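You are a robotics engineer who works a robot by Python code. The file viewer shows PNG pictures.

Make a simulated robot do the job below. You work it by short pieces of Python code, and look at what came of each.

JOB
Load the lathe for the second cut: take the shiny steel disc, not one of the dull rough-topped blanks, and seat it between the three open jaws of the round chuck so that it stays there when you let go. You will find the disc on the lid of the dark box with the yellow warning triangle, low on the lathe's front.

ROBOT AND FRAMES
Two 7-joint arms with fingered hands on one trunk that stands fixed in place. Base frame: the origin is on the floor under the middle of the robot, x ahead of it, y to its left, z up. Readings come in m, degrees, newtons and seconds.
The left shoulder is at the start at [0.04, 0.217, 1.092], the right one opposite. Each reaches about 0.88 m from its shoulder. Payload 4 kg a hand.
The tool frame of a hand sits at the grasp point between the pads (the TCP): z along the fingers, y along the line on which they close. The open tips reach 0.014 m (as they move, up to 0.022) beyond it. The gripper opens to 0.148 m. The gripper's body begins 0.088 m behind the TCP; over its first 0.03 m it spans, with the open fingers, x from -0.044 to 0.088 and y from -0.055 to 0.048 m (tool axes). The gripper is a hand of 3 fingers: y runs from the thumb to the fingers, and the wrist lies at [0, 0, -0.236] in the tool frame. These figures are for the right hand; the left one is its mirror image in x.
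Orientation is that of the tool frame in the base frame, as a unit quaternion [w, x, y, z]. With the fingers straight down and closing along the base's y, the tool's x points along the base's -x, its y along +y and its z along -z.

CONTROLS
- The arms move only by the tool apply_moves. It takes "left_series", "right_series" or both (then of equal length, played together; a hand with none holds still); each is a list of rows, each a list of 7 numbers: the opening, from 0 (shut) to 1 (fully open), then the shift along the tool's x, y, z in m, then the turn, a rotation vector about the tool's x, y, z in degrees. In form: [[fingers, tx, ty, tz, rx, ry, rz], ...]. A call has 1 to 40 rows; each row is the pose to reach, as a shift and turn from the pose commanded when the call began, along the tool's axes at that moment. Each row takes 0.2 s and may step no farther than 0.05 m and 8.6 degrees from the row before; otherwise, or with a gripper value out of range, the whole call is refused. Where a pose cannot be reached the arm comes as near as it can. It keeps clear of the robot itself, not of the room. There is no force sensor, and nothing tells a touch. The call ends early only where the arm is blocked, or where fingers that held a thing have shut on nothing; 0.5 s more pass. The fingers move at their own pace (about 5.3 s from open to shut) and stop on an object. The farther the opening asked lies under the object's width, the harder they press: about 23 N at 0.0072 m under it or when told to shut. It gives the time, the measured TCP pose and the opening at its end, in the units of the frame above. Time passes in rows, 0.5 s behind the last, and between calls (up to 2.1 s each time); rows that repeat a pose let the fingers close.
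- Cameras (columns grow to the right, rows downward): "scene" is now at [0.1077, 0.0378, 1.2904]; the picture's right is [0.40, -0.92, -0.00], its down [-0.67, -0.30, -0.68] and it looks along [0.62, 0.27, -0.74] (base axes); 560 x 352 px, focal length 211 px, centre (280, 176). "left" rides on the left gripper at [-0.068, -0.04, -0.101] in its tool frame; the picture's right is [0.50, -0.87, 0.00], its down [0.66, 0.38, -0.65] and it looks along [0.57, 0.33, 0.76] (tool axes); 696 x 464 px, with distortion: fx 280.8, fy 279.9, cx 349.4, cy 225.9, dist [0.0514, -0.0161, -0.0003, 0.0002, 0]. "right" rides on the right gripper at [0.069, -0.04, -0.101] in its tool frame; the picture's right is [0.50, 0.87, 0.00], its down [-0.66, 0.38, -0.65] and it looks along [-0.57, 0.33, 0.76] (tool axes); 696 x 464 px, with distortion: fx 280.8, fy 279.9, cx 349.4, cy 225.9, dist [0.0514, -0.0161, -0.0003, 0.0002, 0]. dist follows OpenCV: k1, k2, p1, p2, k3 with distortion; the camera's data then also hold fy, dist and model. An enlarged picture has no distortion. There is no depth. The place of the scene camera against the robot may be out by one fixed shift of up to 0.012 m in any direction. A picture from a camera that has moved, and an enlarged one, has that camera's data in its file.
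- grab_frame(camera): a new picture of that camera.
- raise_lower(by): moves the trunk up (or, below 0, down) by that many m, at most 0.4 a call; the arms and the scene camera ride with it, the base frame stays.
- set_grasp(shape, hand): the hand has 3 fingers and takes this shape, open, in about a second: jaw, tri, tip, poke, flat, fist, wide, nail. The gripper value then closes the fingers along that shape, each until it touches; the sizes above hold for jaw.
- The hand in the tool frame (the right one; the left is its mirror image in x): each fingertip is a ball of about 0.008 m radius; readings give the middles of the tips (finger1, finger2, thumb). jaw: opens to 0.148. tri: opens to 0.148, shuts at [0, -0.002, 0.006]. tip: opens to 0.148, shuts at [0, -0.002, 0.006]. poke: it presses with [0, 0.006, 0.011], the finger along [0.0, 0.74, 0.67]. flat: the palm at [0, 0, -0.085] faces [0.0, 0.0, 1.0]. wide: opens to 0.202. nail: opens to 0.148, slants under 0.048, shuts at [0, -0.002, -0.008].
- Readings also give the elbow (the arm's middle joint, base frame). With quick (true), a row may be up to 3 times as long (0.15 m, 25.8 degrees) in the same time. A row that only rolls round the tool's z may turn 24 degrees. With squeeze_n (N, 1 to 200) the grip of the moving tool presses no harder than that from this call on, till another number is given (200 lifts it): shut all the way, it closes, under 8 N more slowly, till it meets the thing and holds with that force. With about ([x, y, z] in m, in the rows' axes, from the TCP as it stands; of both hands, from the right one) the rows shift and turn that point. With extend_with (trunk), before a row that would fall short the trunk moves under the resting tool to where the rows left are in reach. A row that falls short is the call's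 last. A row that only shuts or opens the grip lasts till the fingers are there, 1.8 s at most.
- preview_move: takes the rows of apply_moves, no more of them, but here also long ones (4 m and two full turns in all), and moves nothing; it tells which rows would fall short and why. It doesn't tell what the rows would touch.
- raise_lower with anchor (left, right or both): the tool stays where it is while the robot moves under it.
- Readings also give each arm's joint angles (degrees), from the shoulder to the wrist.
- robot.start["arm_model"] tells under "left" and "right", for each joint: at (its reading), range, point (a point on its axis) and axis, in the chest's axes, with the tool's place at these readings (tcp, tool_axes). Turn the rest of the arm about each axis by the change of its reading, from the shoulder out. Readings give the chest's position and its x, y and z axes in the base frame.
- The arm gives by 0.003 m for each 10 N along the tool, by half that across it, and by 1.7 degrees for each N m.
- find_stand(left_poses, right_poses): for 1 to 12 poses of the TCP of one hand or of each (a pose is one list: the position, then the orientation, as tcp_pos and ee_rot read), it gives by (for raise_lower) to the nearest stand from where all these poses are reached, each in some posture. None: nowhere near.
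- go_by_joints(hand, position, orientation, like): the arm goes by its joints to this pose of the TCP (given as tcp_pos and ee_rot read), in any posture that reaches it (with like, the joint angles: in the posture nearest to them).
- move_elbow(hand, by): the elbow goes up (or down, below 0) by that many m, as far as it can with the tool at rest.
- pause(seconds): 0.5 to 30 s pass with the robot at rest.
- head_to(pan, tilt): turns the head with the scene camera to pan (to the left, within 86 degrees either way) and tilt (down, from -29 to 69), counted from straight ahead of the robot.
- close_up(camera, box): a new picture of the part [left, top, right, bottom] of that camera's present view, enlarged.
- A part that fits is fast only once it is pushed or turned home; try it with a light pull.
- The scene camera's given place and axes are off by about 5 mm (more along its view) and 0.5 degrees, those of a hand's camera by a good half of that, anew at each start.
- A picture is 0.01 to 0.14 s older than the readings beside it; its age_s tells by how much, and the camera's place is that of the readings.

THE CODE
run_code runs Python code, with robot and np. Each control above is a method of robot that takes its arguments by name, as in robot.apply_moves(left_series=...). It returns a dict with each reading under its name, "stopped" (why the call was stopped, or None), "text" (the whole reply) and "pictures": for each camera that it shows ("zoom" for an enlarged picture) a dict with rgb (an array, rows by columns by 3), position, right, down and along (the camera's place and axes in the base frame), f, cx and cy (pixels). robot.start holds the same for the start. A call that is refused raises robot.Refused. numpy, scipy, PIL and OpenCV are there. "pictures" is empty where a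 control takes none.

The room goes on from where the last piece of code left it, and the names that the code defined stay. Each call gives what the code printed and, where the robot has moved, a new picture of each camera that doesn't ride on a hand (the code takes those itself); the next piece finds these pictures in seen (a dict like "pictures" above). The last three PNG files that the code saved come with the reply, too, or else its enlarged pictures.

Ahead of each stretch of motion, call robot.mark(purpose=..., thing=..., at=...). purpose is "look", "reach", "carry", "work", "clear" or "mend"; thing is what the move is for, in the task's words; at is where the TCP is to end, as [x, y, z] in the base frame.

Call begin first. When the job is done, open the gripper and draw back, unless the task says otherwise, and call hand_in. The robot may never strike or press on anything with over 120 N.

Request:
begin()

```text
The code runs in /workdir/runs/start0.
clock: 0.0
left_tcp_pos: [0.4062, 0.4781, 1.24]
left_ee_rot: [0.0, 0.0, 1.0, 0.0]
left_opening: 0.1478
left_shape: jaw
left_fingertips: [[-0.0712, 0.0417, 0.0066], [0.0711, 0.0406, 0.0057], [0.0005, -0.0821, 0.0061]]
left_joint angles: [130.0, 1.2, 75.7, 60.3, -15.9, 163.5, 121.3]
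left_elbow: [0.3132, 0.2547, 1.3321]
right_tcp_pos: [0.3825, 0.0201, 1.2158]
right_ee_rot: [-0.001, 0.0, 1.0, 0.0]
right_opening: 0.1479
right_shape: jaw
right_fingertips: [[0.072, 0.0413, 0.0057], [-0.0716, 0.0412, 0.0061], [-0.0005, -0.0813, 0.0063]]
right_joint angles: [136.3, 6.8, -88.7, 75.7, -95.9, 134.4, 116.0]
right_elbow: [0.2939, -0.2292, 1.3561]
trunk travel left (down, up): [-0.262, 0.243]
chest position: [0.0048, 0.0016, 1.0921]
chest axes: [[1.0, 0.0, -0.0042], [0.0, 1.0, -0.0011], [0.0042, 0.0011, 1.0]]
head pan, tilt: [23.8, 47.2]
at 0 s; pictures: scene
```

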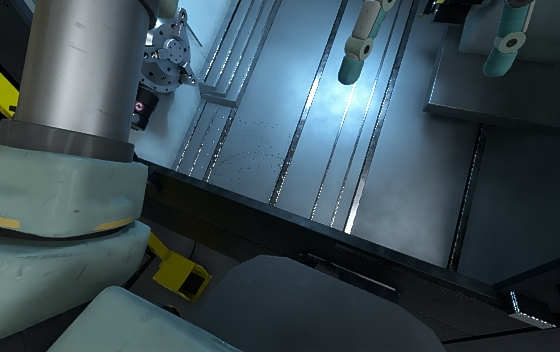

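```python
from PIL import Image
print(robot.start.keys())
print(robot.start['arm_model'])
for c in ['scene','left','right']:
    r=robot.grab_frame(camera=c)
    p=r['pictures'][c]
    print({k:v for k,v in p.items() if k!='rgb'})
    im=Image.fromarray(p['rgb'])
    im=im.resize((im.width*2,im.height*2),Image.LANCZOS)
    im.save(c+'.png')
print(r['text'])
```

```text
dict_keys(['stopped', 'text', 'clock', 'left_tcp_pos', 'left_ee_rot', 'left_opening', 'left_shape', 'left_fingertips', 'left_joint angles', 'left_elbow', 'right_tcp_pos', 'right_ee_rot', 'right_opening', 'right_shape', 'right_fingertips', 'right_joint angles', 'right_elbow', 'trunk travel left (down, up)', 'chest position', 'chest axes', 'head pan, tilt', 'pictures', 'arm_model'])
{'left': {'at': [130.04, 1.16, 75.75, 60.33, -15.9, 163.46, 121.3], 'range': [[-66.0, 170.0], [-23.0, 147.0], [-147.0, 147.0], [2.0, 144.0], [-164.0, 164.0], [-164.0, 164.0], [-172.0, 172.0]], 'point': [[0.0355, 0.1452, 0.0011], [0.0355, 0.2153, 0.0012], [0.119, 0.2175, 0.072], [0.3088, 0.2516, 0.2426], [0.3514, 0.3134, 0.2989], [0.3941, 0.4742, 0.3883], [0.3946, 0.4744, 0.3333]], 'axis': [[0.0, -1.0, -0.0011], [-0.6465, -0.0009, 0.7629], [-0.7627, -0.0196, -0.6464], [-0.6228, -0.247, 0.7423], [-0.2262, -0.8515, -0.4731], [-0.4541, -0.7413, 0.4941], [-0.0084, -0.003, 1.0]], 'slides': [False, False, False, False, False, False, False], 'tcp': [0.3961, 0.4749, 0.1526], 'tool_axes': [[-1.0, 0.0001, -0.0084], [0.0001, 1.0, 0.003], [0.0084, 0.003, -1.0]]}, 'right': {'at': [136.25, 6.84, -88.69, 75.74, -95.88, 134.38, 115.99], 'range': [[-66.0, 170.0], [-23.0, 147.0], [-147.0, 147.0], [2.0, 144.0], [-164.0, 164.0], [-164.0, 164.0], [-172.0, 172.0]], 'point': [[0.0355, -0.1477, 0.0008], [0.0355, -0.2178, 0.0007], [0.1104, -0.231, 0.0796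], [0.2871, -0.2318, 0.2668], [0.3271, -0.1598, 0.3117], [0.3709, 0.0163, 0.3641], [0.3713, 0.0164, 0.3091]], 'axis': [[0.0, -1.0, -0.0011], [0.7253, 0.0008, -0.6885], [0.6836, -0.12, 0.72], [-0.727, -0.0235, 0.6863], [0.2318, 0.9324, 0.2774], [-0.3763, 0.7792, -0.5013], [0.0065, 0.0017, -1.0]], 'slides': [False, False, False, False, False, False, False], 'tcp': [0.3724, 0.0168, 0.1284], 'tool_axes': [[-1.0, -0.0001, -0.0065], [-0.0001, 1.0, 0.0017], [0.0065, 0.0017, -1.0]]}}
{'position': array([0.1077, 0.0378, 1.2904]), 'right': array([ 4.029e-01, -9.152e-01, -6.000e-04]), 'down': array([-0.6749, -0.2966, -0.6757]), 'along': array([ 0.6182,  0.2727, -0.7372]), 'f': 210.9, 'cx': 280.0, 'cy': 176.0, 'age_s': 0.11}
{'position': array([0.4756, 0.4386, 1.341 ]), 'right': array([-4.998e-01, -8.661e-01,  1.000e-04]), 'down': array([-0.6549,  0.3781,  0.6543]), 'along': array([-0.5668,  0.3269, -0.7563]), 'f': 280.8, 'cx': 349.4, 'cy': 225.9, 'fy': 279.9, 'dist': array([ 0.0514, -0.0161, -0.0003,  0.0002,  0.    ]), 'model': 'radial', 'age_s': 0.089}
{'position': array([ 0.3124, -0.0207,  1.319 ]), 'right': array([-0.5014,  0.8653,  0.0011]), 'down': array([0.6563, 0.3795, 0.6522]), 'along': array([ 0.5638,  0.3278, -0.7581]), 'f': 280.8, 'cx': 349.4, 'cy': 225.9, 'fy': 279.9, 'dist': array([ 0.0514, -0.0161, -0.0003,  0.0002,  0.    ]), 'model': 'radial', 'age_s': 0.107}
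taken
at 0 s; pictures: scene.png, left.png, right.png
```

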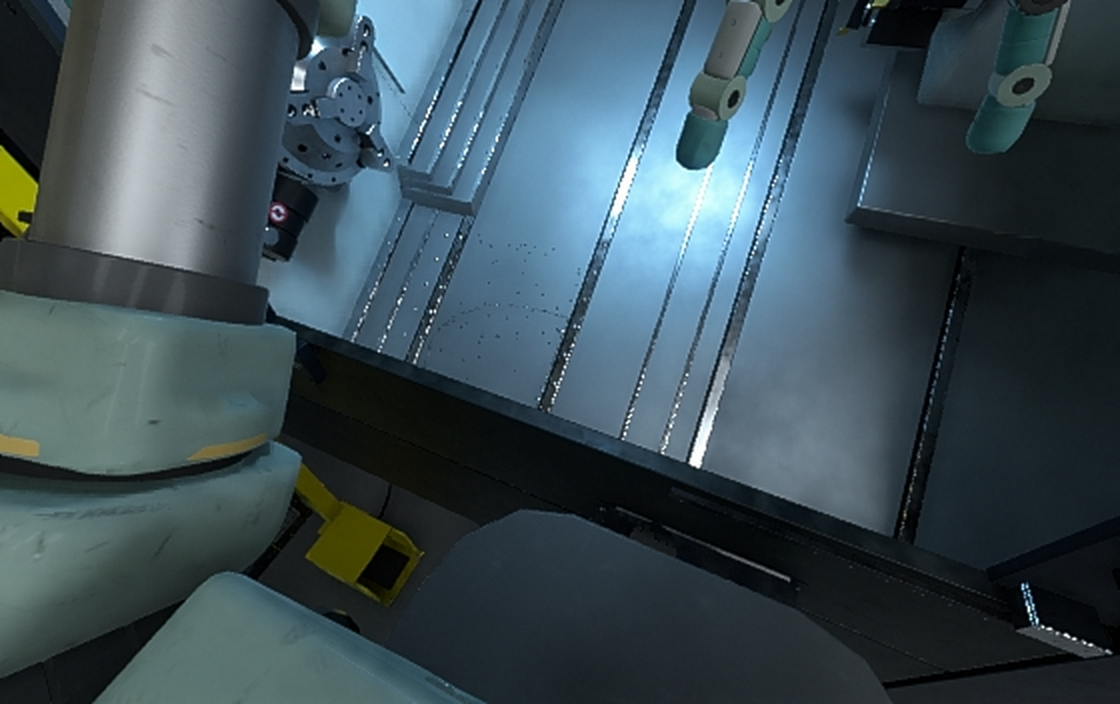

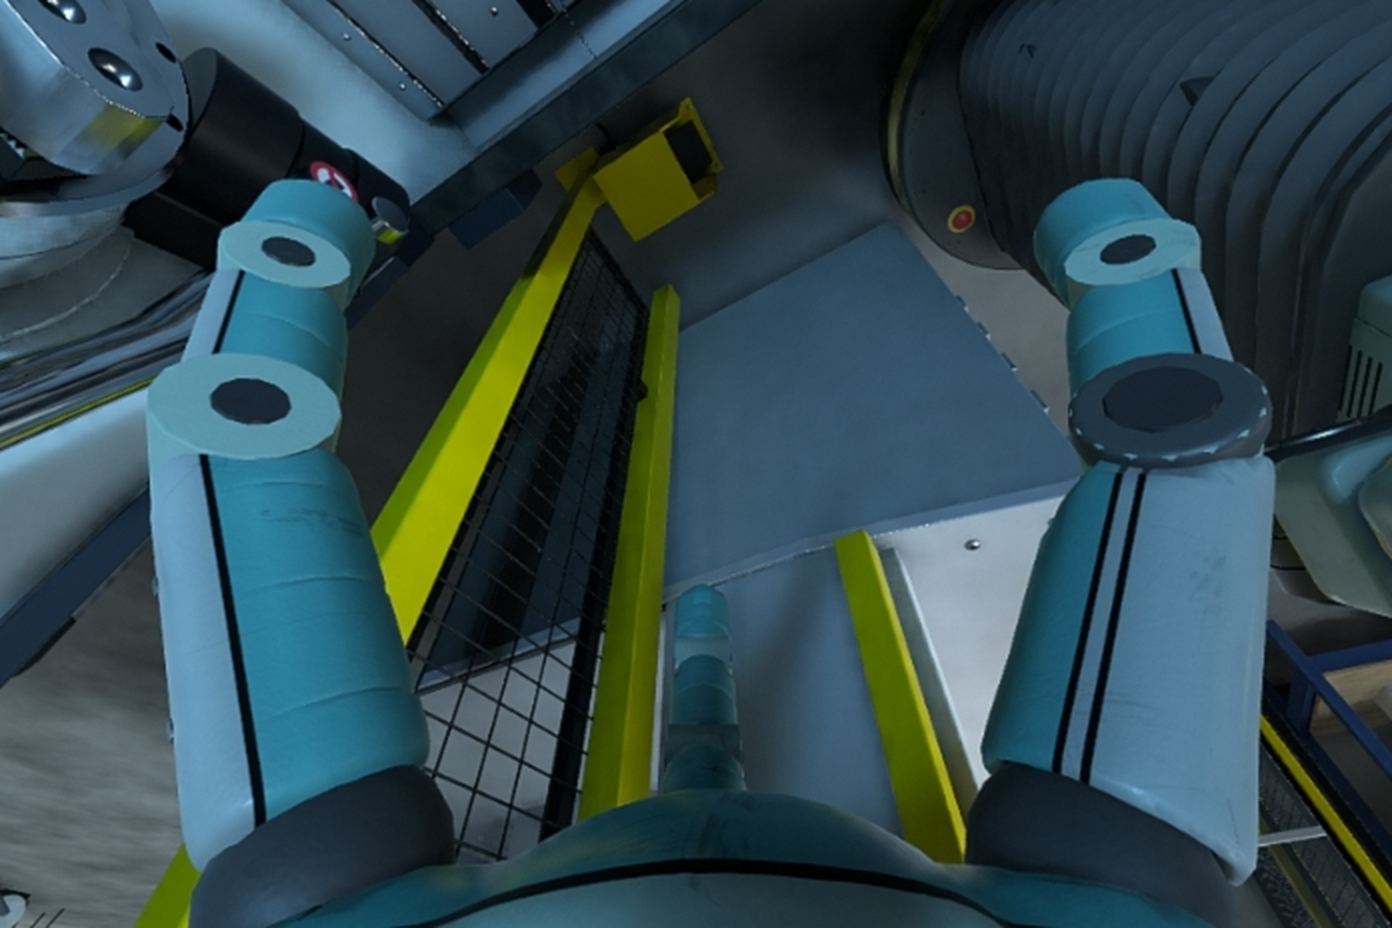

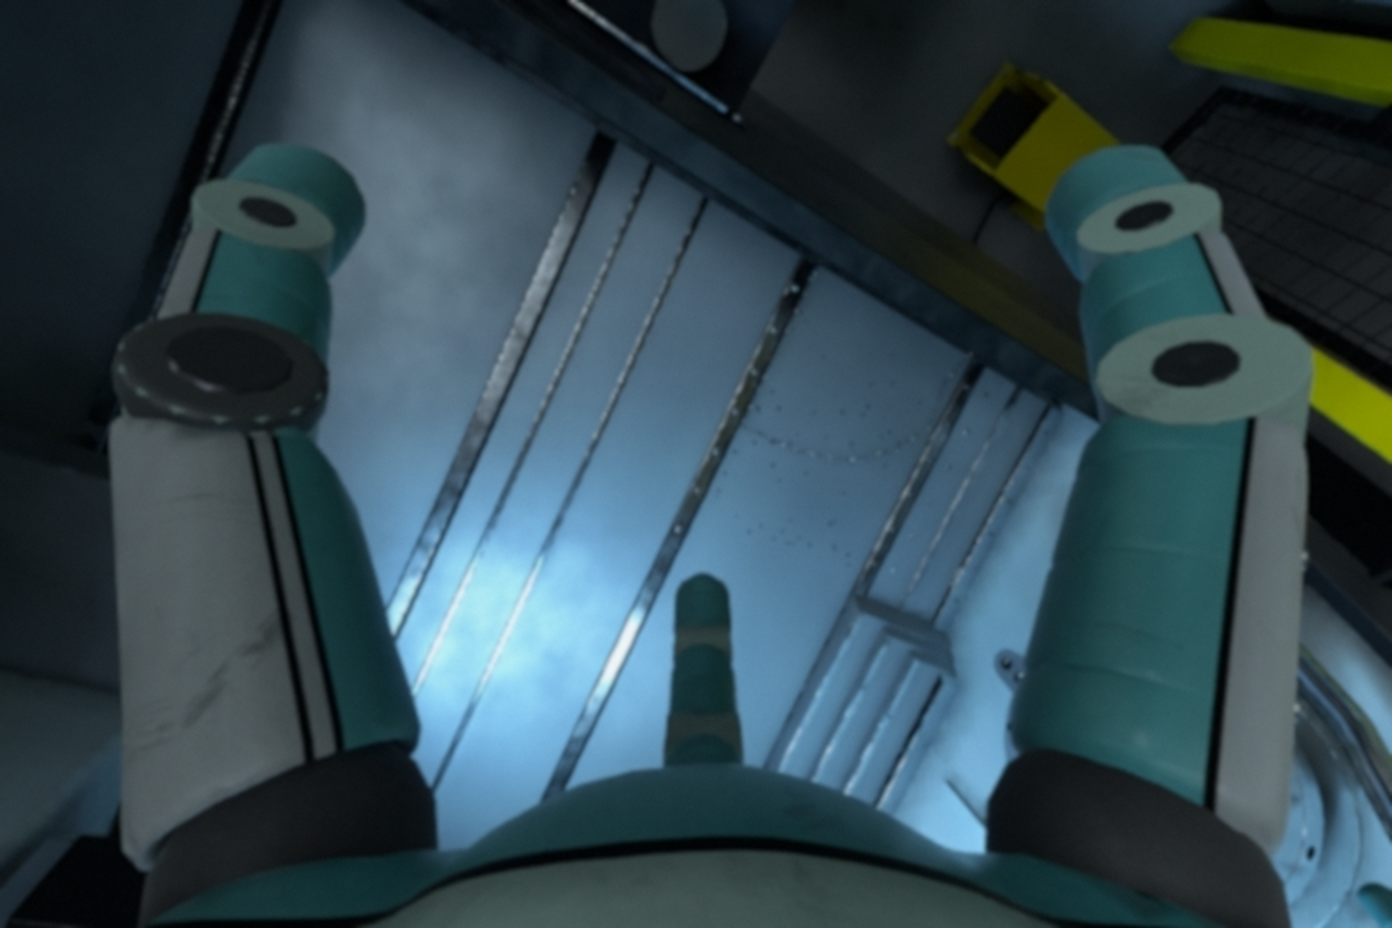

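```python
import cv2
from scipy.spatial.transform import Rotation as R
def gam(rgb,g=0.6):
    return (255*(rgb/255.0)**g).astype(np.uint8)
def save(p,name,s=2,g=1.0):
    im=Image.fromarray(gam(p['rgb'],g))
    if s!=1: im=im.resize((int(im.width*s),int(im.height*s)),Image.LANCZOS)
    im.save(name)
def zoom(cam,box,name,s=1,g=1.0):
    r=robot.close_up(camera=cam,box=box)
    p=r['pictures']['zoom']
    print(name,p['rgb'].shape,{k:v for k,v in p.items() if k!='rgb'})
    save(p,name,s,g)
    return p
z1=zoom('right',[250,0,430,120],'z1.png',g=0.6)
z2=zoom('scene',[120,0,240,140],'z2.png',g=0.8)
z3=zoom('scene',[280,220,420,320],'z3.png',g=0.5)
```

```text
z1.png (460, 696, 3) {'position': array([ 0.3124, -0.0207,  1.319 ]), 'right': array([-0.5014,  0.8653,  0.0011]), 'down': array([0.6563, 0.3795, 0.6522]), 'along': array([ 0.5638,  0.3278, -0.7581]), 'f': 1098.8, 'cx': 384.1, 'cy': 866.9, 'age_s': 0.107}
z2.png (352, 560, 3) {'position': array([0.1077, 0.0378, 1.2904]), 'right': array([ 4.029e-01, -9.152e-01, -6.000e-04]), 'down': array([-0.6749, -0.2966, -0.6757]), 'along': array([ 0.6182,  0.2727, -0.7372]), 'f': 530.2, 'cx': 531.4, 'cy': 442.5, 'age_s': 0.11}
z3.png (352, 560, 3) {'position': array([0.1077, 0.0378, 1.2904]), 'right': array([ 4.029e-01, -9.152e-01, -6.000e-04]), 'down': array([-0.6749, -0.2966, -0.6757]), 'along': array([ 0.6182,  0.2727, -0.7372]), 'f': 742.3, 'cx': 33.6, 'cy': -154.9, 'age_s': 0.11}
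at 0 s; pictures: z1.png, z2.png, z3.png
```

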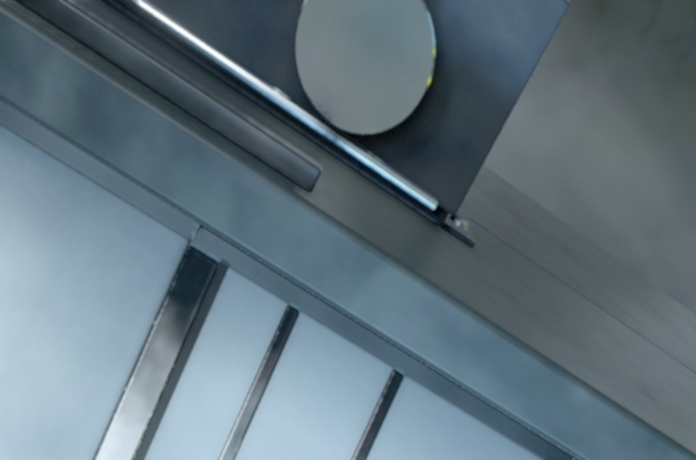

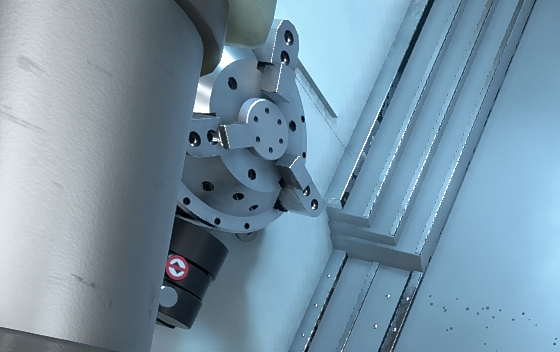

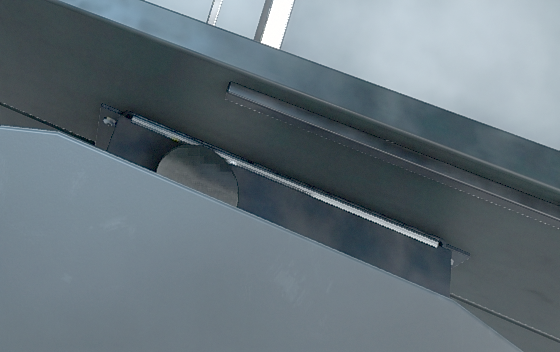

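```python
def ray(p,u,v):
    if 'dist' in p and p.get('dist') is not None:
        K=np.array([[p['f'],0,p['cx']],[0,p.get('fy',p['f']),p['cy']],[0,0,1]])
        x,y=cv2.undistortPoints(np.array([[[u,v]]],float),K,np.array(p['dist'],float))[0,0]
    else:
        x=(u-p['cx'])/p['f']; y=(v-p['cy'])/p.get('fy',p['f'])
    d=x*np.array(p['right'])+y*np.array(p['down'])+np.array(p['along'])
    return np.array(p['position'],float),d/np.linalg.norm(d)
def tri(*rays):
    A=np.zeros((3,3));b=np.zeros(3)
    for o,d in rays:
        M=np.eye(3)-np.outer(d,d);A+=M;b+=M@o
    x=np.linalg.solve(A,b)
    return x,[float(np.linalg.norm(np.cross(x-o,d))) for o,d in rays]
def proj(p,X):
    X=np.atleast_2d(X)-np.array(p['position'])
    c=np.stack([X@p['right'],X@p['down'],X@p['along']],1)
    K=np.array([[p['f'],0,p['cx']],[0,p.get('fy',p['f']),p['cy']],[0,0,1]])
    dist=np.array(p['dist'],float) if p.get('dist') is not None else np.zeros(5)
    uv,_=cv2.projectPoints(c,np.zeros(3),np.zeros(3),K,dist)
    return uv[:,0]
def onplane(r,ax,val):
    o,d=r; return o+d*(val-o[ax])/d[ax]
np.set_printoptions(precision=4,suppress=True)
print('hinge end',tri(ray(z1,437,207),ray(z3,133,119)))
print('bolt',tri(ray(z1,461,224),ray(z3,108,121)))
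print('bar end',tri(ray(z1,319,171),ray(z3,229,91)))
print('disc',tri(ray(z1,365,52),ray(z3,197,182)))
P0={c:robot.grab_frame(camera=c)['pictures'][c] for c in ['scene','left','right']}
print('pedal corner',tri(ray(P0['scene'],422/2,553/2),ray(P0['right'],950/2,140/2),ray(P0['left'],688/2,99/2)))
print('jaw bolt',tri(ray(z2,314,204),ray(P0['right'],1006/2,662/2)))
print('red label',tri(ray(z2,177,267),ray(P0['left'],335/2,183/2)))
print('knob',tri(ray(z2,168,296),ray(P0['left'],390/2,213/2)))
```

```text
hinge end (array([0.4029, 0.0668, 0.6026]), [0.0006802673727066066, 0.0006802673727066065])
bolt (array([0.4087, 0.09  , 0.5607]), [2.684634394689911e-05, 2.6846343946980506e-05])
bar end (array([ 0.403 , -0.0019,  0.7233]), [0.00045514811782147247, 0.0004551481178214467])
disc (array([ 0.36  , -0.0028,  0.6324]), [0.0006447168521771695, 0.0006447168521772171])
pedal corner (array([0.3018, 0.5608, 0.0173]), [0.0063661847465238995, 0.0055975708084094675, 0.002398544647266196])
jaw bolt (array([0.693 , 0.6414, 0.9538]), [0.001826466991209933, 0.0018264669912095772])
red label (array([0.4953, 0.7008, 0.9432]), [0.0014387355153865351, 0.0014387355153867084])
knob (array([0.4652, 0.7001, 0.9187]), [0.0009627455090894377, 0.000962745509089493])
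at 0 s; pictures: none, as the robot has not moved
```

```python
robot.mark(purpose='look',thing='lathe opening and chuck',at=[0.3825,0.0201,1.2158])
r=robot.head_to(pan=15,tilt=10)
print(r['text'])
p=r['pictures'].get('scene') or robot.grab_frame(camera='scene')['pictures']['scene']
S1=p
print({k:v for k,v in p.items() if k!='rgb'})
save(p,'s.png',2.4,0.7)
```

```text
clock: 1.4
left_tcp_pos: [0.4063, 0.4776, 1.2395]
left_ee_rot: [-0.001, 0.0, 1.0, 0.0]
left_opening: 0.1478
left_shape: jaw
left_fingertips: [[-0.0712, 0.0417, 0.0066], [0.0711, 0.0406, 0.0057], [0.0005, -0.0821, 0.0061]]
left_joint angles: [130.0, 1.1, 75.8, 60.4, -15.9, 163.4, 121.3]
left_elbow: [0.3139, 0.2512, 1.3314]
right_tcp_pos: [0.3825, 0.0197, 1.2158]
right_ee_rot: [-0.002, 0.0, 1.0, -0.001]
right_opening: 0.1479
right_shape: jaw
right_fingertips: [[0.072, 0.0413, 0.0057], [-0.0716, 0.0412, 0.0061], [-0.0005, -0.0813, 0.0063]]
right_joint angles: [136.3, 6.9, -88.8, 75.7, -95.9, 134.5, 115.9]
right_elbow: [0.2926, -0.232, 1.3575]
trunk travel left (down, up): [-0.262, 0.243]
chest position: [0.0049, 0.0017, 1.0921]
chest axes: [[1.0, 0.0, -0.0042], [0.0, 1.0, -0.0011], [0.0042, 0.0011, 1.0]]
head pan, tilt: [14.9, 10.0]
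{'position': array([0.1303, 0.0295, 1.3571]), 'right': array([ 0.2578, -0.9662,  0.    ]), 'down': array([-0.1718, -0.0459, -0.9841]), 'along': array([ 0.9508,  0.2537, -0.1778]), 'f': 210.9, 'cx': 280.0, 'cy': 176.0, 'age_s': 0.079}
at 1 s; pictures: scene, s.png
```

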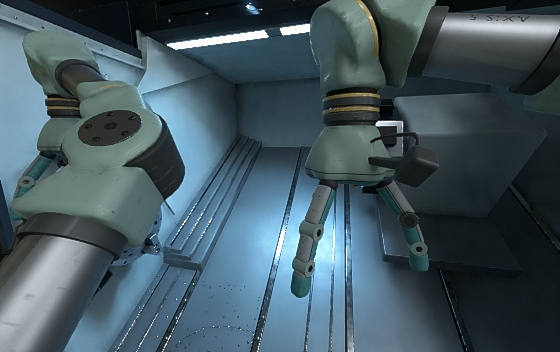

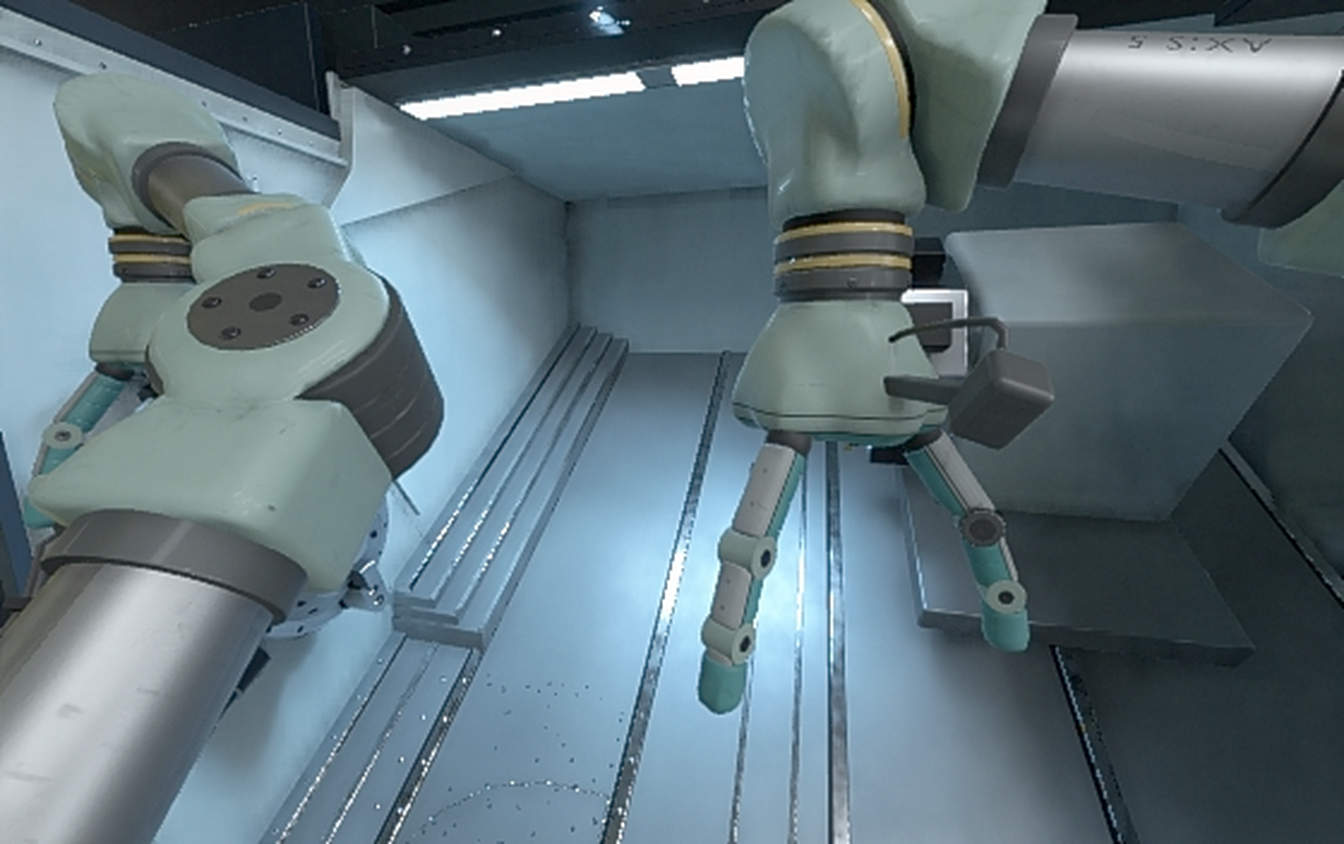

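```python
robot.mark(purpose='look',thing='shiny steel disc on the box lid',at=[0.3825,0.0201,1.2158])
r=robot.head_to(pan=0,tilt=40)
p=r['pictures'].get('scene') or robot.grab_frame(camera='scene')['pictures']['scene']
S2=p
print({k:v for k,v in p.items() if k!='rgb'})
save(p,'s.png',2.4,0.6)
print(proj(p,[[0.36,0,0.63],[0.62,0.65,1.05]]))
z4=zoom('scene',[240,270,370,352],'z1.png',s=2,g=0.5)
z5=zoom('scene',[0,80,130,200],'z2.png',s=2,g=0.8)
```

```text
{'position': array([0.1223, 0.0017, 1.3021]), 'right': array([ 0.0015, -1.    ,  0.0011]), 'down': array([-0.647 , -0.0018, -0.7624]), 'along': array([ 0.7624,  0.0004, -0.647 ]), 'f': 210.9, 'cx': 280.0, 'cy': 176.0, 'age_s': 0.101}
[[280.4509 298.7668]
 [ 28.298  125.1111]]
z1.png (352, 560, 3) {'position': array([0.1223, 0.0017, 1.3021]), 'right': array([ 0.0015, -1.    ,  0.0011]), 'down': array([-0.647 , -0.0018, -0.7624]), 'along': array([ 0.7624,  0.0004, -0.647 ]), 'f': 905.2, 'cx': 172.7, 'cy': -403.5, 'age_s': 0.101}
z2.png (352, 560, 3) {'position': array([0.1223, 0.0017, 1.3021]), 'right': array([ 0.0015, -1.    ,  0.0011]), 'down': array([-0.647 , -0.0018, -0.7624]), 'along': array([ 0.7624,  0.0004, -0.647 ]), 'f': 618.6, 'cx': 821.3, 'cy': 281.6, 'age_s': 0.101}
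at 3 s; pictures: scene, s.png, z1.png, z2.png
```

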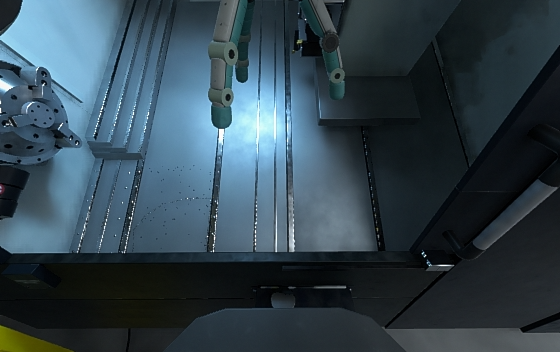

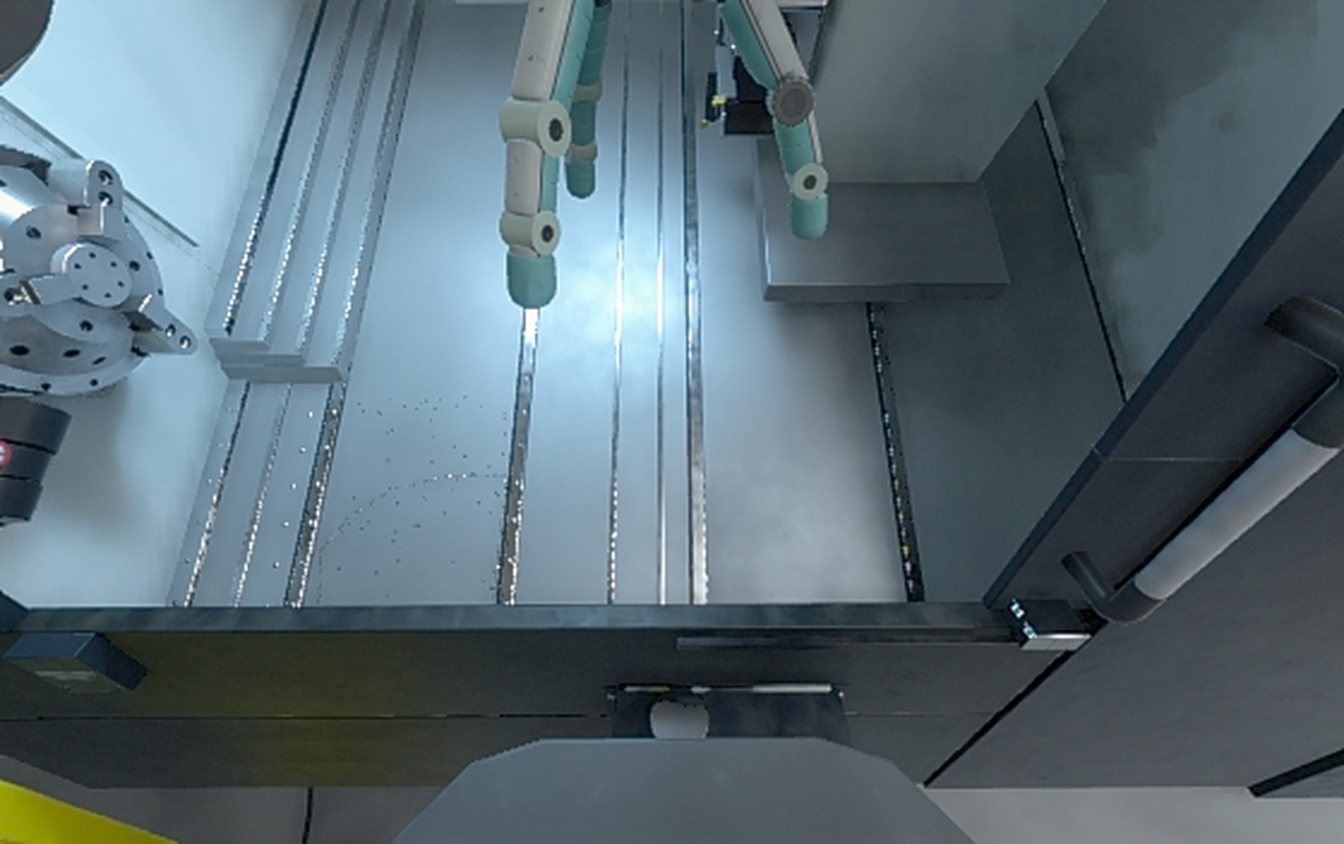

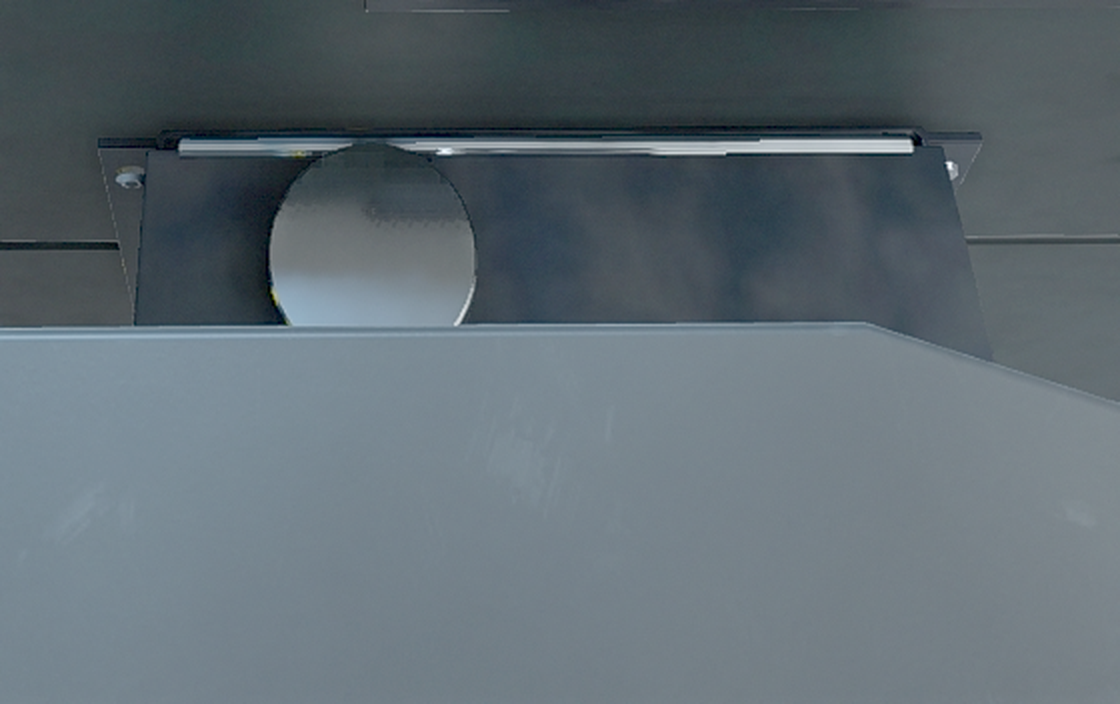

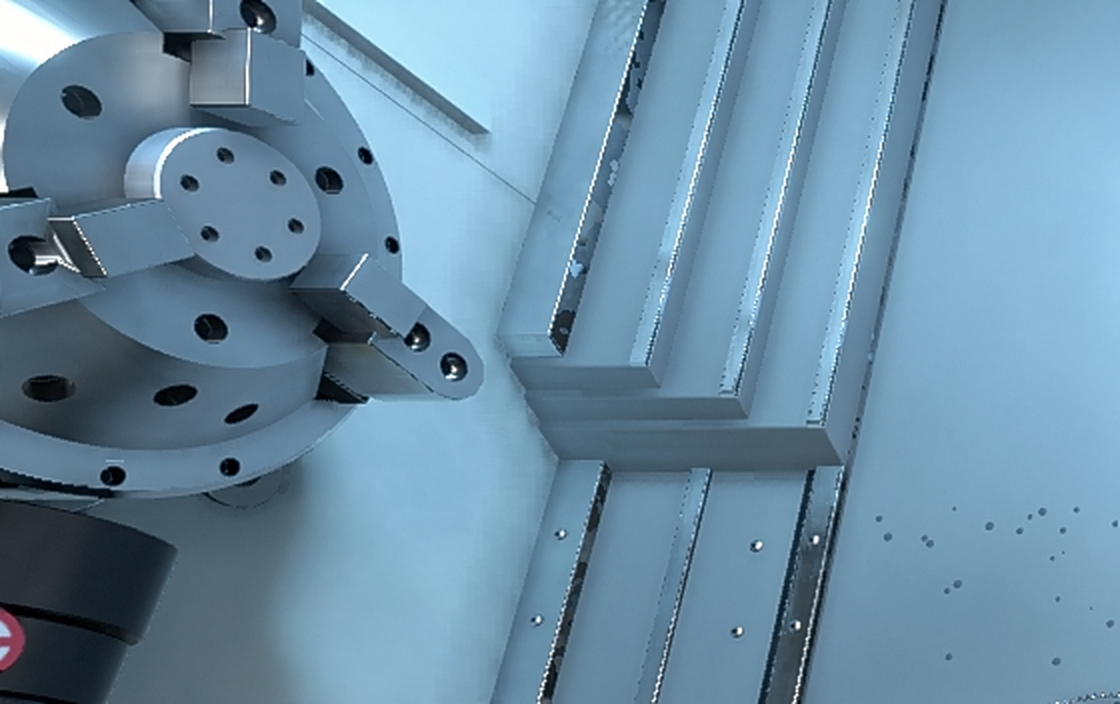

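```python
z6=zoom('scene',[0,60,94,160],'z1.png',s=2.5,g=0.9)
z7=zoom('left',[0,0,180,120],'z2.png',s=2,g=0.7)
z8=zoom('right',[480,300,696,464],'z3.png',s=2,g=0.9)
```

```text
z1.png (352, 560, 3) {'position': array([0.1223, 0.0017, 1.3021]), 'right': array([ 0.0015, -1.    ,  0.0011]), 'down': array([-0.647 , -0.0018, -0.7624]), 'along': array([ 0.7624,  0.0004, -0.647 ]), 'f': 742.3, 'cx': 985.6, 'cy': 408.3, 'age_s': 0.101}
z2.png (460, 696, 3) {'position': array([0.4759, 0.4392, 1.3395]), 'right': array([-0.5004, -0.8659,  0.0007]), 'down': array([-0.6545,  0.3788,  0.6543]), 'along': array([-0.5668,  0.3269, -0.7562]), 'f': 1103.1, 'cx': 1331.0, 'cy': 860.1, 'age_s': 0.081}
z3.png (460, 696, 3) {'position': array([ 0.3126, -0.021 ,  1.3191]), 'right': array([-0.5014,  0.8653,  0.0007]), 'down': array([0.6569, 0.3801, 0.6511]), 'along': array([ 0.5631,  0.327 , -0.759 ]), 'f': 807.3, 'cx': -313.9, 'cy': -205.7, 'age_s': 0.099}
at 3 s; pictures: z1.png, z2.png, z3.png
```

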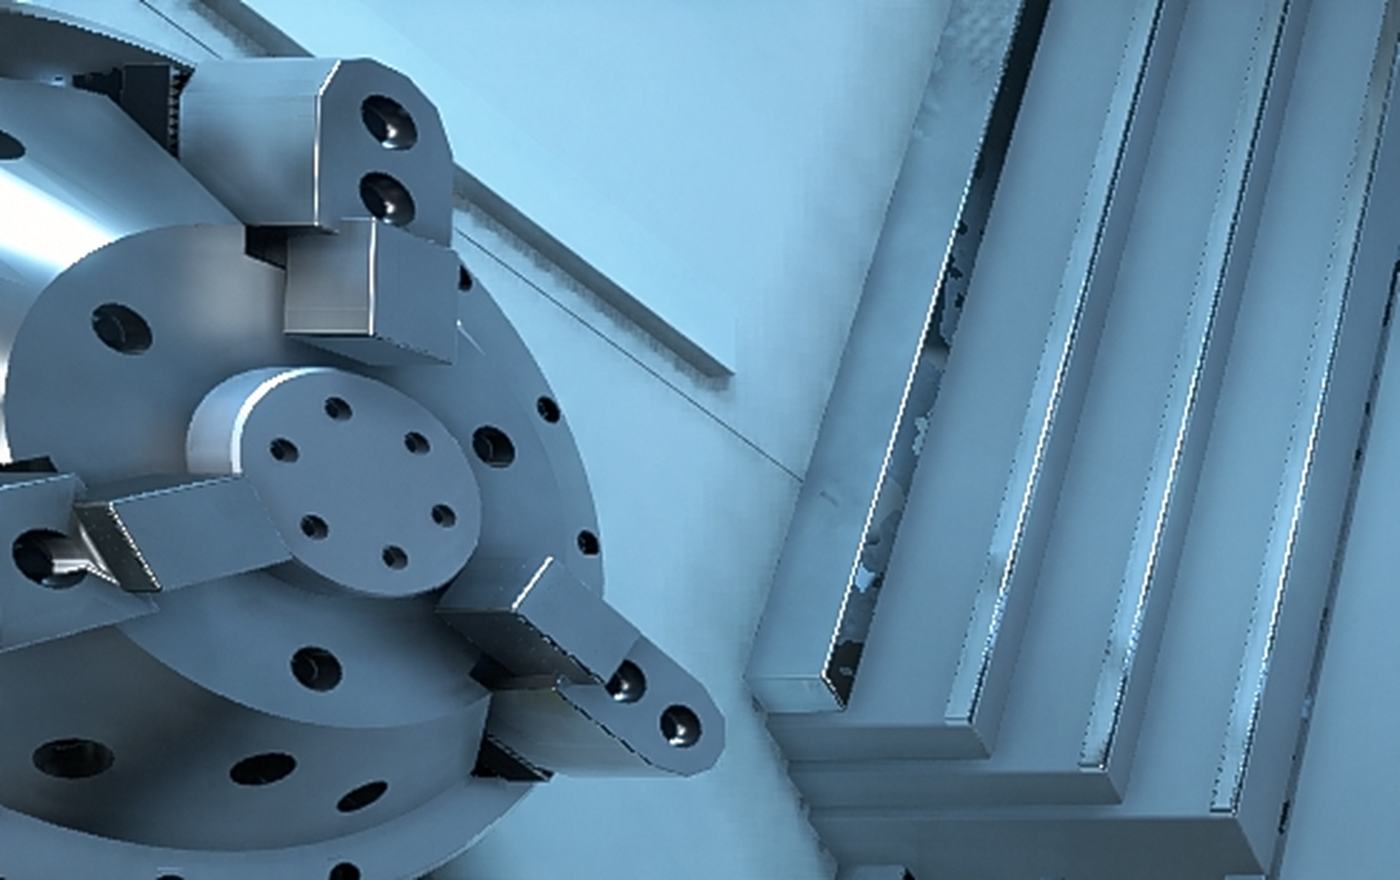

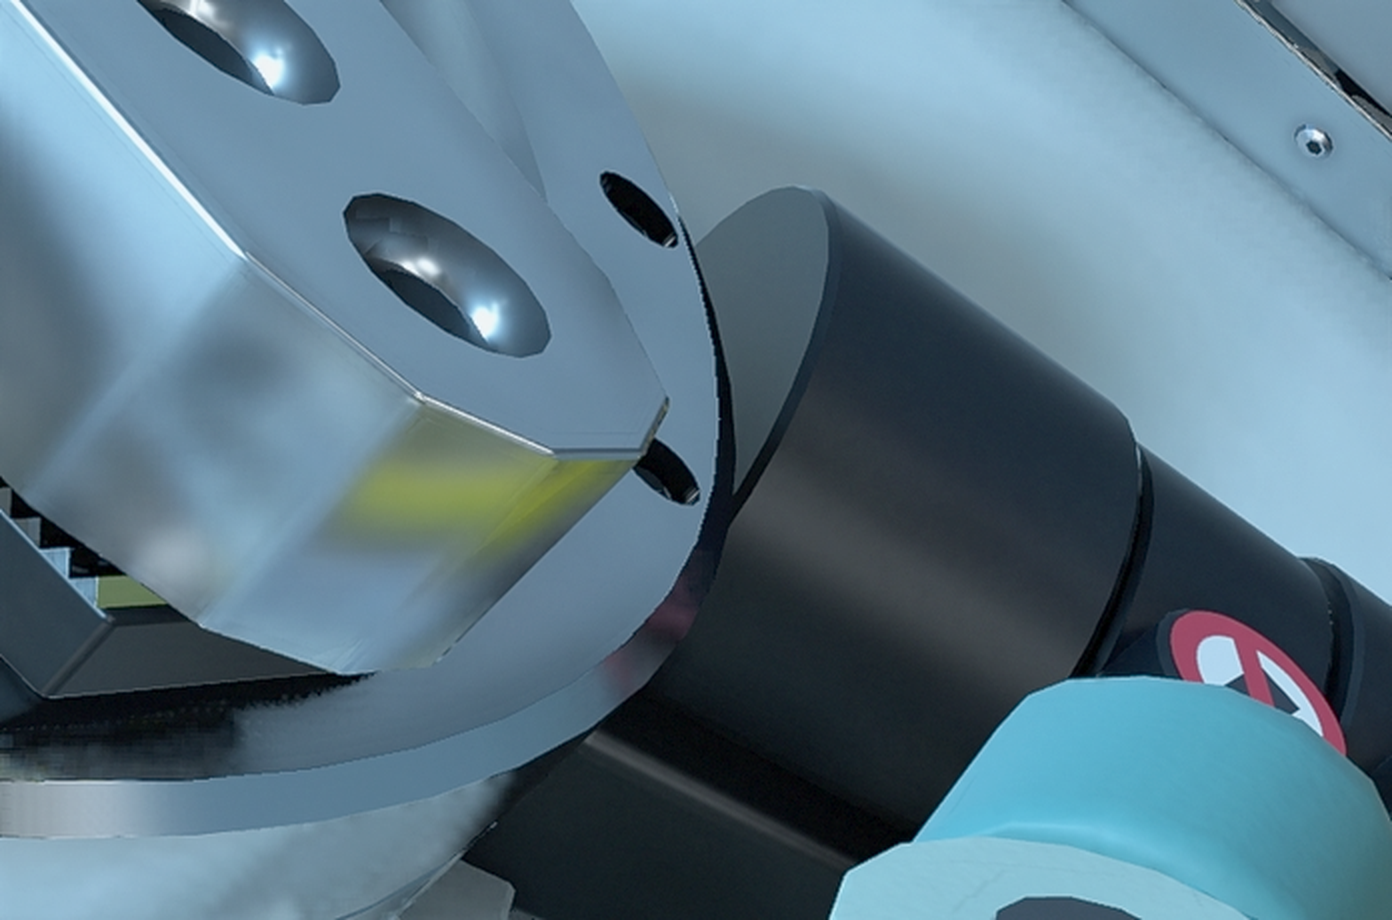

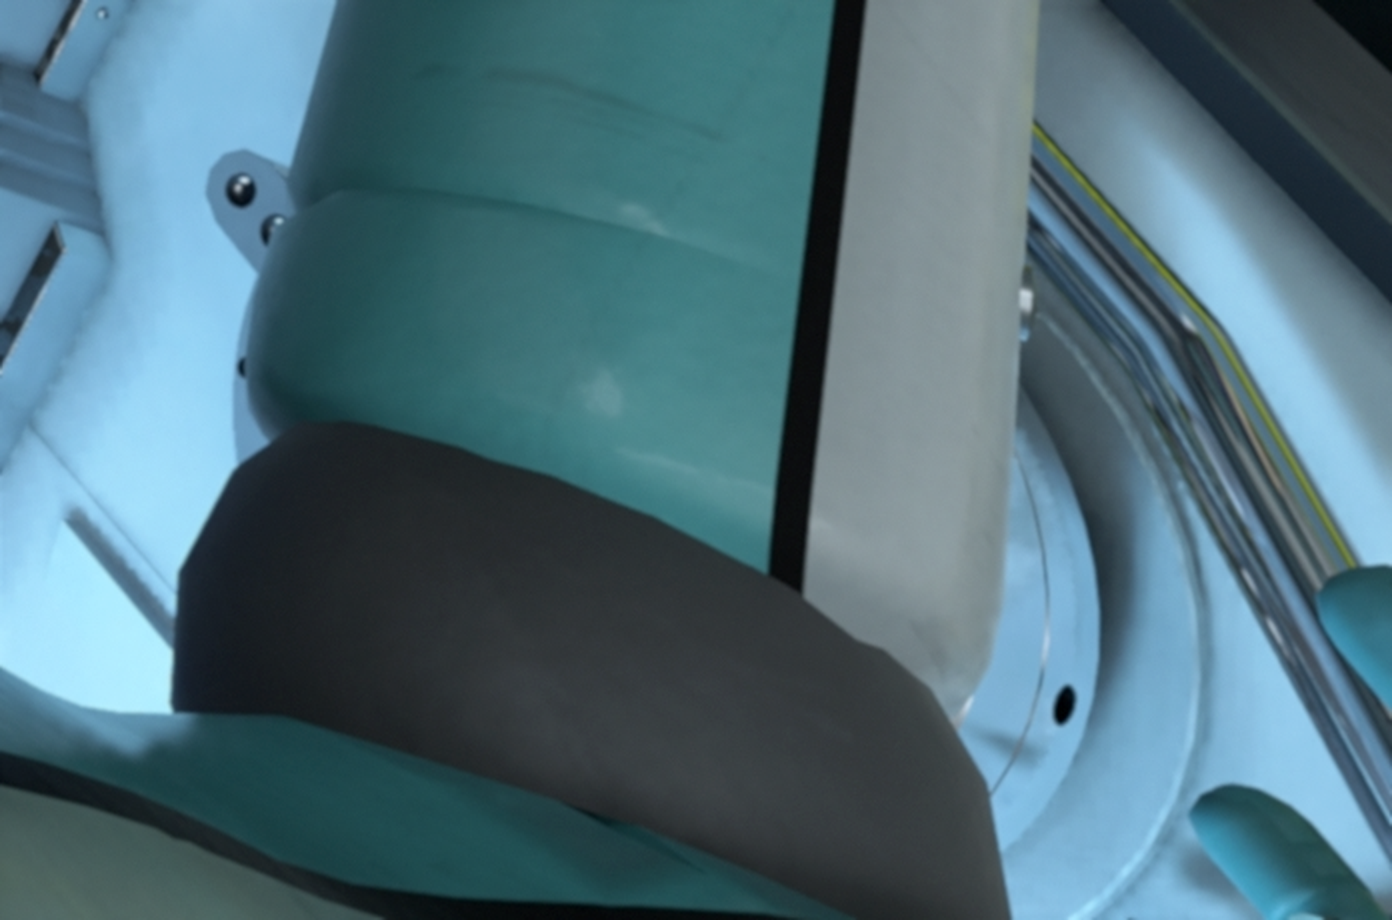

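```python
print('near jaw outer bolt',tri(ray(z2,195,138),ray(z7,447/2,275/2)))
print('near jaw inner bolt',tri(ray(z2,214,136.5),ray(z7,243/2,28/2),ray(z6,50/2.5,558/2.5)))
print('far jaw outer bolt',tri(ray(z2,314,204),ray(z8,240/2,190/2),ray(z6,680/2.5,726/2.5)))
for y0 in [0.63]:
    for n,(u,v) in dict(top_o=(389,122),top_i=(387,200),far_o=(680,726),far_i=(625,681),near_i=(50,558)).items():
        print(n,onplane(ray(z6,u/2.5,v/2.5),1,y0))
    print('near_o',onplane(ray(z2,195,138),1,y0))
    H=[onplane(ray(z6,u/2.5,v/2.5),1,y0) for u,v in [(338,408),(417,442),(443,516),(395,557),(314,526),(284,450)]]
    print(np.array(H),np.mean(H,0),np.linalg.norm(H-np.mean(H,0),axis=1))
    for n,(u,v) in dict(t1=(373,334),t2=(456,364),t3=(374,219),t4=(458,252),f1=(513,609),f2=(551,558),f3=(604,684),f4=(640,635),n1=(243,476),n2=(293,559),n3=(108,502),n4=(160,589)).items():
        print(n,onplane(ray(z6,u/2.5,v/2.5),1,y0-0.01))
# lathe front
for n,(u,v) in dict(sill_out=(660,630),sill_in=(660,604),door_edge=(988,606),leftedge=(25,612)).items():
    print(n,onplane(ray(S2,u/2.4,v/2.4),0,0.412))
print(onplane(ray(S2,300/2.4,787/2.4),0,0.412))
```

```text
near jaw outer bolt (array([0.5541, 0.6453, 1.0829]), [0.0010379744684585546, 0.0010379744684583761])
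near jaw inner bolt (array([0.577 , 0.6446, 1.077 ]), [0.0011033485608394954, 0.000245706294643804, 0.0012216354805138312])
far jaw outer bolt (array([0.6949, 0.6419, 0.9532]), [0.0023151650795422726, 0.0005443061509280542, 0.0019846229008460272])
top_o [0.7251 0.63   1.1455]
top_i [0.7094 0.63   1.1277]
far_o [0.6864 0.63   0.9579]
far_i [0.6794 0.63   0.9799]
near_i [0.5672 0.63   1.0809]
near_o [0.5417 0.63   1.0887]
[[0.6562 0.63   1.0848]
 [0.6701 0.63   1.0685]
 [0.6623 0.63   1.048 ]
 [0.6417 0.63   1.0444]
 [0.628  0.63   1.0609]
 [0.6351 0.63   1.081 ]] [0.6489 0.63   1.0646] [0.0215 0.0215 0.0213 0.0215 0.0212 0.0214]
t1 [0.6706 0.62   1.1014]
t2 [0.6873 0.62   1.0861]
t3 [0.6928 0.62   1.1272]
t4 [0.7101 0.62   1.1122]
f1 [0.6538 0.62   1.0206]
f2 [0.675  0.62   1.0276]
f3 [0.6637 0.62   0.9879]
f4 [0.6851 0.62   0.9944]
n1 [0.613 0.62  1.083]
n2 [0.609  0.62   1.0599]
n3 [0.5804 0.62   1.0903]
n4 [0.5757 0.62   1.0677]
sill_out [0.412  0.0153 0.7427]
sill_in [0.412  0.0145 0.7991]
door_edge [ 0.412  -0.3406  0.7964]
leftedge [0.412  0.7163 0.7799]
[0.412  0.722  0.1276]
at 3 s; pictures: none, as the robot has not moved
```

```python
from scipy.optimize import least_squares
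AM=robot.start['arm_model']
def fk(q,side='left',chest=None,axes=None,full=False):
    m=AM[side]
    Rm=np.eye(3);t=np.zeros(3);pts=[]
    for i in range(7):
        a=np.array(m['axis'][i]);a=a/np.linalg.norm(a);p=np.array(m['point'][i])
        pts.append(Rm@p+t)
        Ri=R.from_rotvec(a*np.radians(q[i]-m['at'][i])).as_matrix()
        t=t+Rm@(p-Ri@p);Rm=Rm@Ri
    pos=Rm@np.array(m['tcp'])+t
    Rt=Rm@np.array(m['tool_axes']).T
    C=np.array(axes if axes is not None else robot.start['chest axes']).T
    c=np.array(chest if chest is not None else robot.start['chest position'])
    if full: return C@pos+c,C@Rt,[C@p+c for p in pts]
    return C@pos+c,C@Rt
print(fk(robot.start['left_joint angles'],full=True))
print(fk(robot.start['right_joint angles'],'right',full=True))
for j4 in [2,10,20,30,40,60,90,120,144]:
    q=list(AM['left']['at']);q[3]=j4
    _,_,pts=fk(q,full=True);print(j4,np.linalg.norm(pts[5]-pts[1]))
def q_of(Rm):
    x,y,z,w=R.from_matrix(Rm).as_quat();return [float(w),float(x),float(y),float(z)]
def R_of(q): return R.from_quat([q[1],q[2],q[3],q[0]]).as_matrix()
def Rchuck(thumb_deg,tilt=0):
    z=np.array([0,1.,0]);a=np.radians(thumb_deg);y=-np.array([np.cos(a),0,np.sin(a)]);x=np.cross(y,z)
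    return R.from_rotvec([0,0,-np.radians(tilt)]).as_matrix()@np.stack([x,y,z],1)
for th in [108,228,348]:
    for tilt in [0,5,10,15]:
        r=robot.find_stand(left_poses=[[0.663,0.625,1.059]+q_of(Rchuck(th,tilt))])
        print(th,tilt,r['text'])
```

```text
(array([0.4016, 0.477 , 1.2424]), array([[-1.    , -0.0009,  0.0039],
       [-0.001 ,  1.    ,  0.0021],
       [-0.0039,  0.0021, -1.    ]]), [array([0.0403, 0.1468, 1.0929]), array([0.0403, 0.2169, 1.0929]), array([0.1242, 0.2193, 1.1633]), array([0.3148, 0.2537, 1.3329]), array([0.3576, 0.3156, 1.389 ]), array([0.4006, 0.4765, 1.4781]), array([0.4009, 0.4766, 1.4231])])
(array([0.3777, 0.0187, 1.2192]), array([[-1.    ,  0.0005,  0.0032],
       [ 0.0005,  1.    ,  0.0003],
       [-0.0032,  0.0003, -1.    ]]), [array([ 0.0403, -0.1461,  1.0929]), array([ 0.0403, -0.2162,  1.0929]), array([ 0.1155, -0.2292,  1.1716]), array([ 0.2928, -0.2297,  1.3582]), array([ 0.333 , -0.1576,  1.4029]), array([0.377 , 0.0186, 1.4549]), array([0.3772, 0.0186, 1.3999])])
2 0.6439333479798297
10 0.6458195293085701
20 0.6438335084218855
30 0.6370377957843948
40 0.6254870511852466
60 0.5885316128064623
90 0.5010084785957845
120 0.3811684169545801
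144 0.2690616353698543
108 0 by: None
108 5 by: None
108 10 by: 0.0
108 15 by: 0.0
228 0 by: None
228 5 by: None
228 10 by: 0.0
228 15 by: 0.0
348 0 by: None
348 5 by: None
348 10 by: 0.0
348 15 by: 0.0
at 3 s; pictures: scene
```

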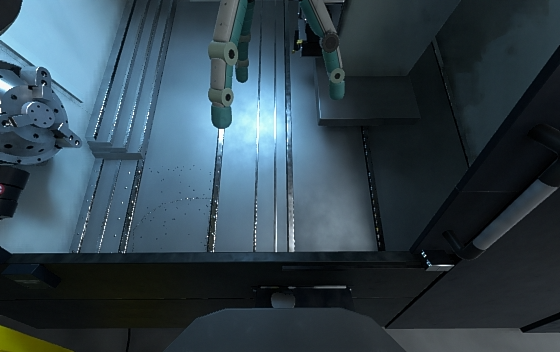

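```python
z9=zoom('right',[290,0,406,77],'z1.png',s=2,g=0.5)
z10=zoom('scene',[245,270,338,328],'z2.png',s=2.5,g=0.5)
for tilt in [0,2,4,5,6,7,8]:
    print(tilt,[robot.find_stand(left_poses=[[x,0.62,1.05]+q_of(Rchuck(228,tilt))])['text'] for x in [0.64,0.645,0.65,0.655,0.66,0.665]])
```

```text
z1.png (460, 696, 3) {'position': array([ 0.3126, -0.021 ,  1.3191]), 'right': array([-0.5014,  0.8653,  0.0007]), 'down': array([0.6569, 0.3801, 0.6511]), 'along': array([ 0.5631,  0.327 , -0.759 ]), 'f': 1709.4, 'cx': 356.4, 'cy': 1349.5, 'age_s': 0.099}
z2.png (352, 560, 3) {'position': array([0.1223, 0.0017, 1.3021]), 'right': array([ 0.0015, -1.    ,  0.0011]), 'down': array([-0.647 , -0.0018, -0.7624]), 'along': array([ 0.7624,  0.0004, -0.647 ]), 'f': 1269.8, 'cx': 210.8, 'cy': -564.6, 'age_s': 0.101}
0 ['by: None', 'by: None', 'by: None', 'by: None', 'by: None', 'by: None']
2 ['by: None', 'by: None', 'by: None', 'by: None', 'by: None', 'by: None']
4 ['by: 0.0', 'by: None', 'by: None', 'by: None', 'by: None', 'by: None']
5 ['by: 0.0', 'by: 0.0', 'by: None', 'by: None', 'by: None', 'by: None']
6 ['by: 0.0', 'by: 0.0', 'by: 0.0', 'by: None', 'by: None', 'by: None']
7 ['by: 0.0', 'by: 0.0', 'by: 0.0', 'by: 0.0', 'by: None', 'by: None']
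8 ['by: 0.0', 'by: 0.0', 'by: 0.0', 'by: 0.0', 'by: 0.0', 'by: None']
at 3 s; pictures: scene, z1.png, z2.png
```

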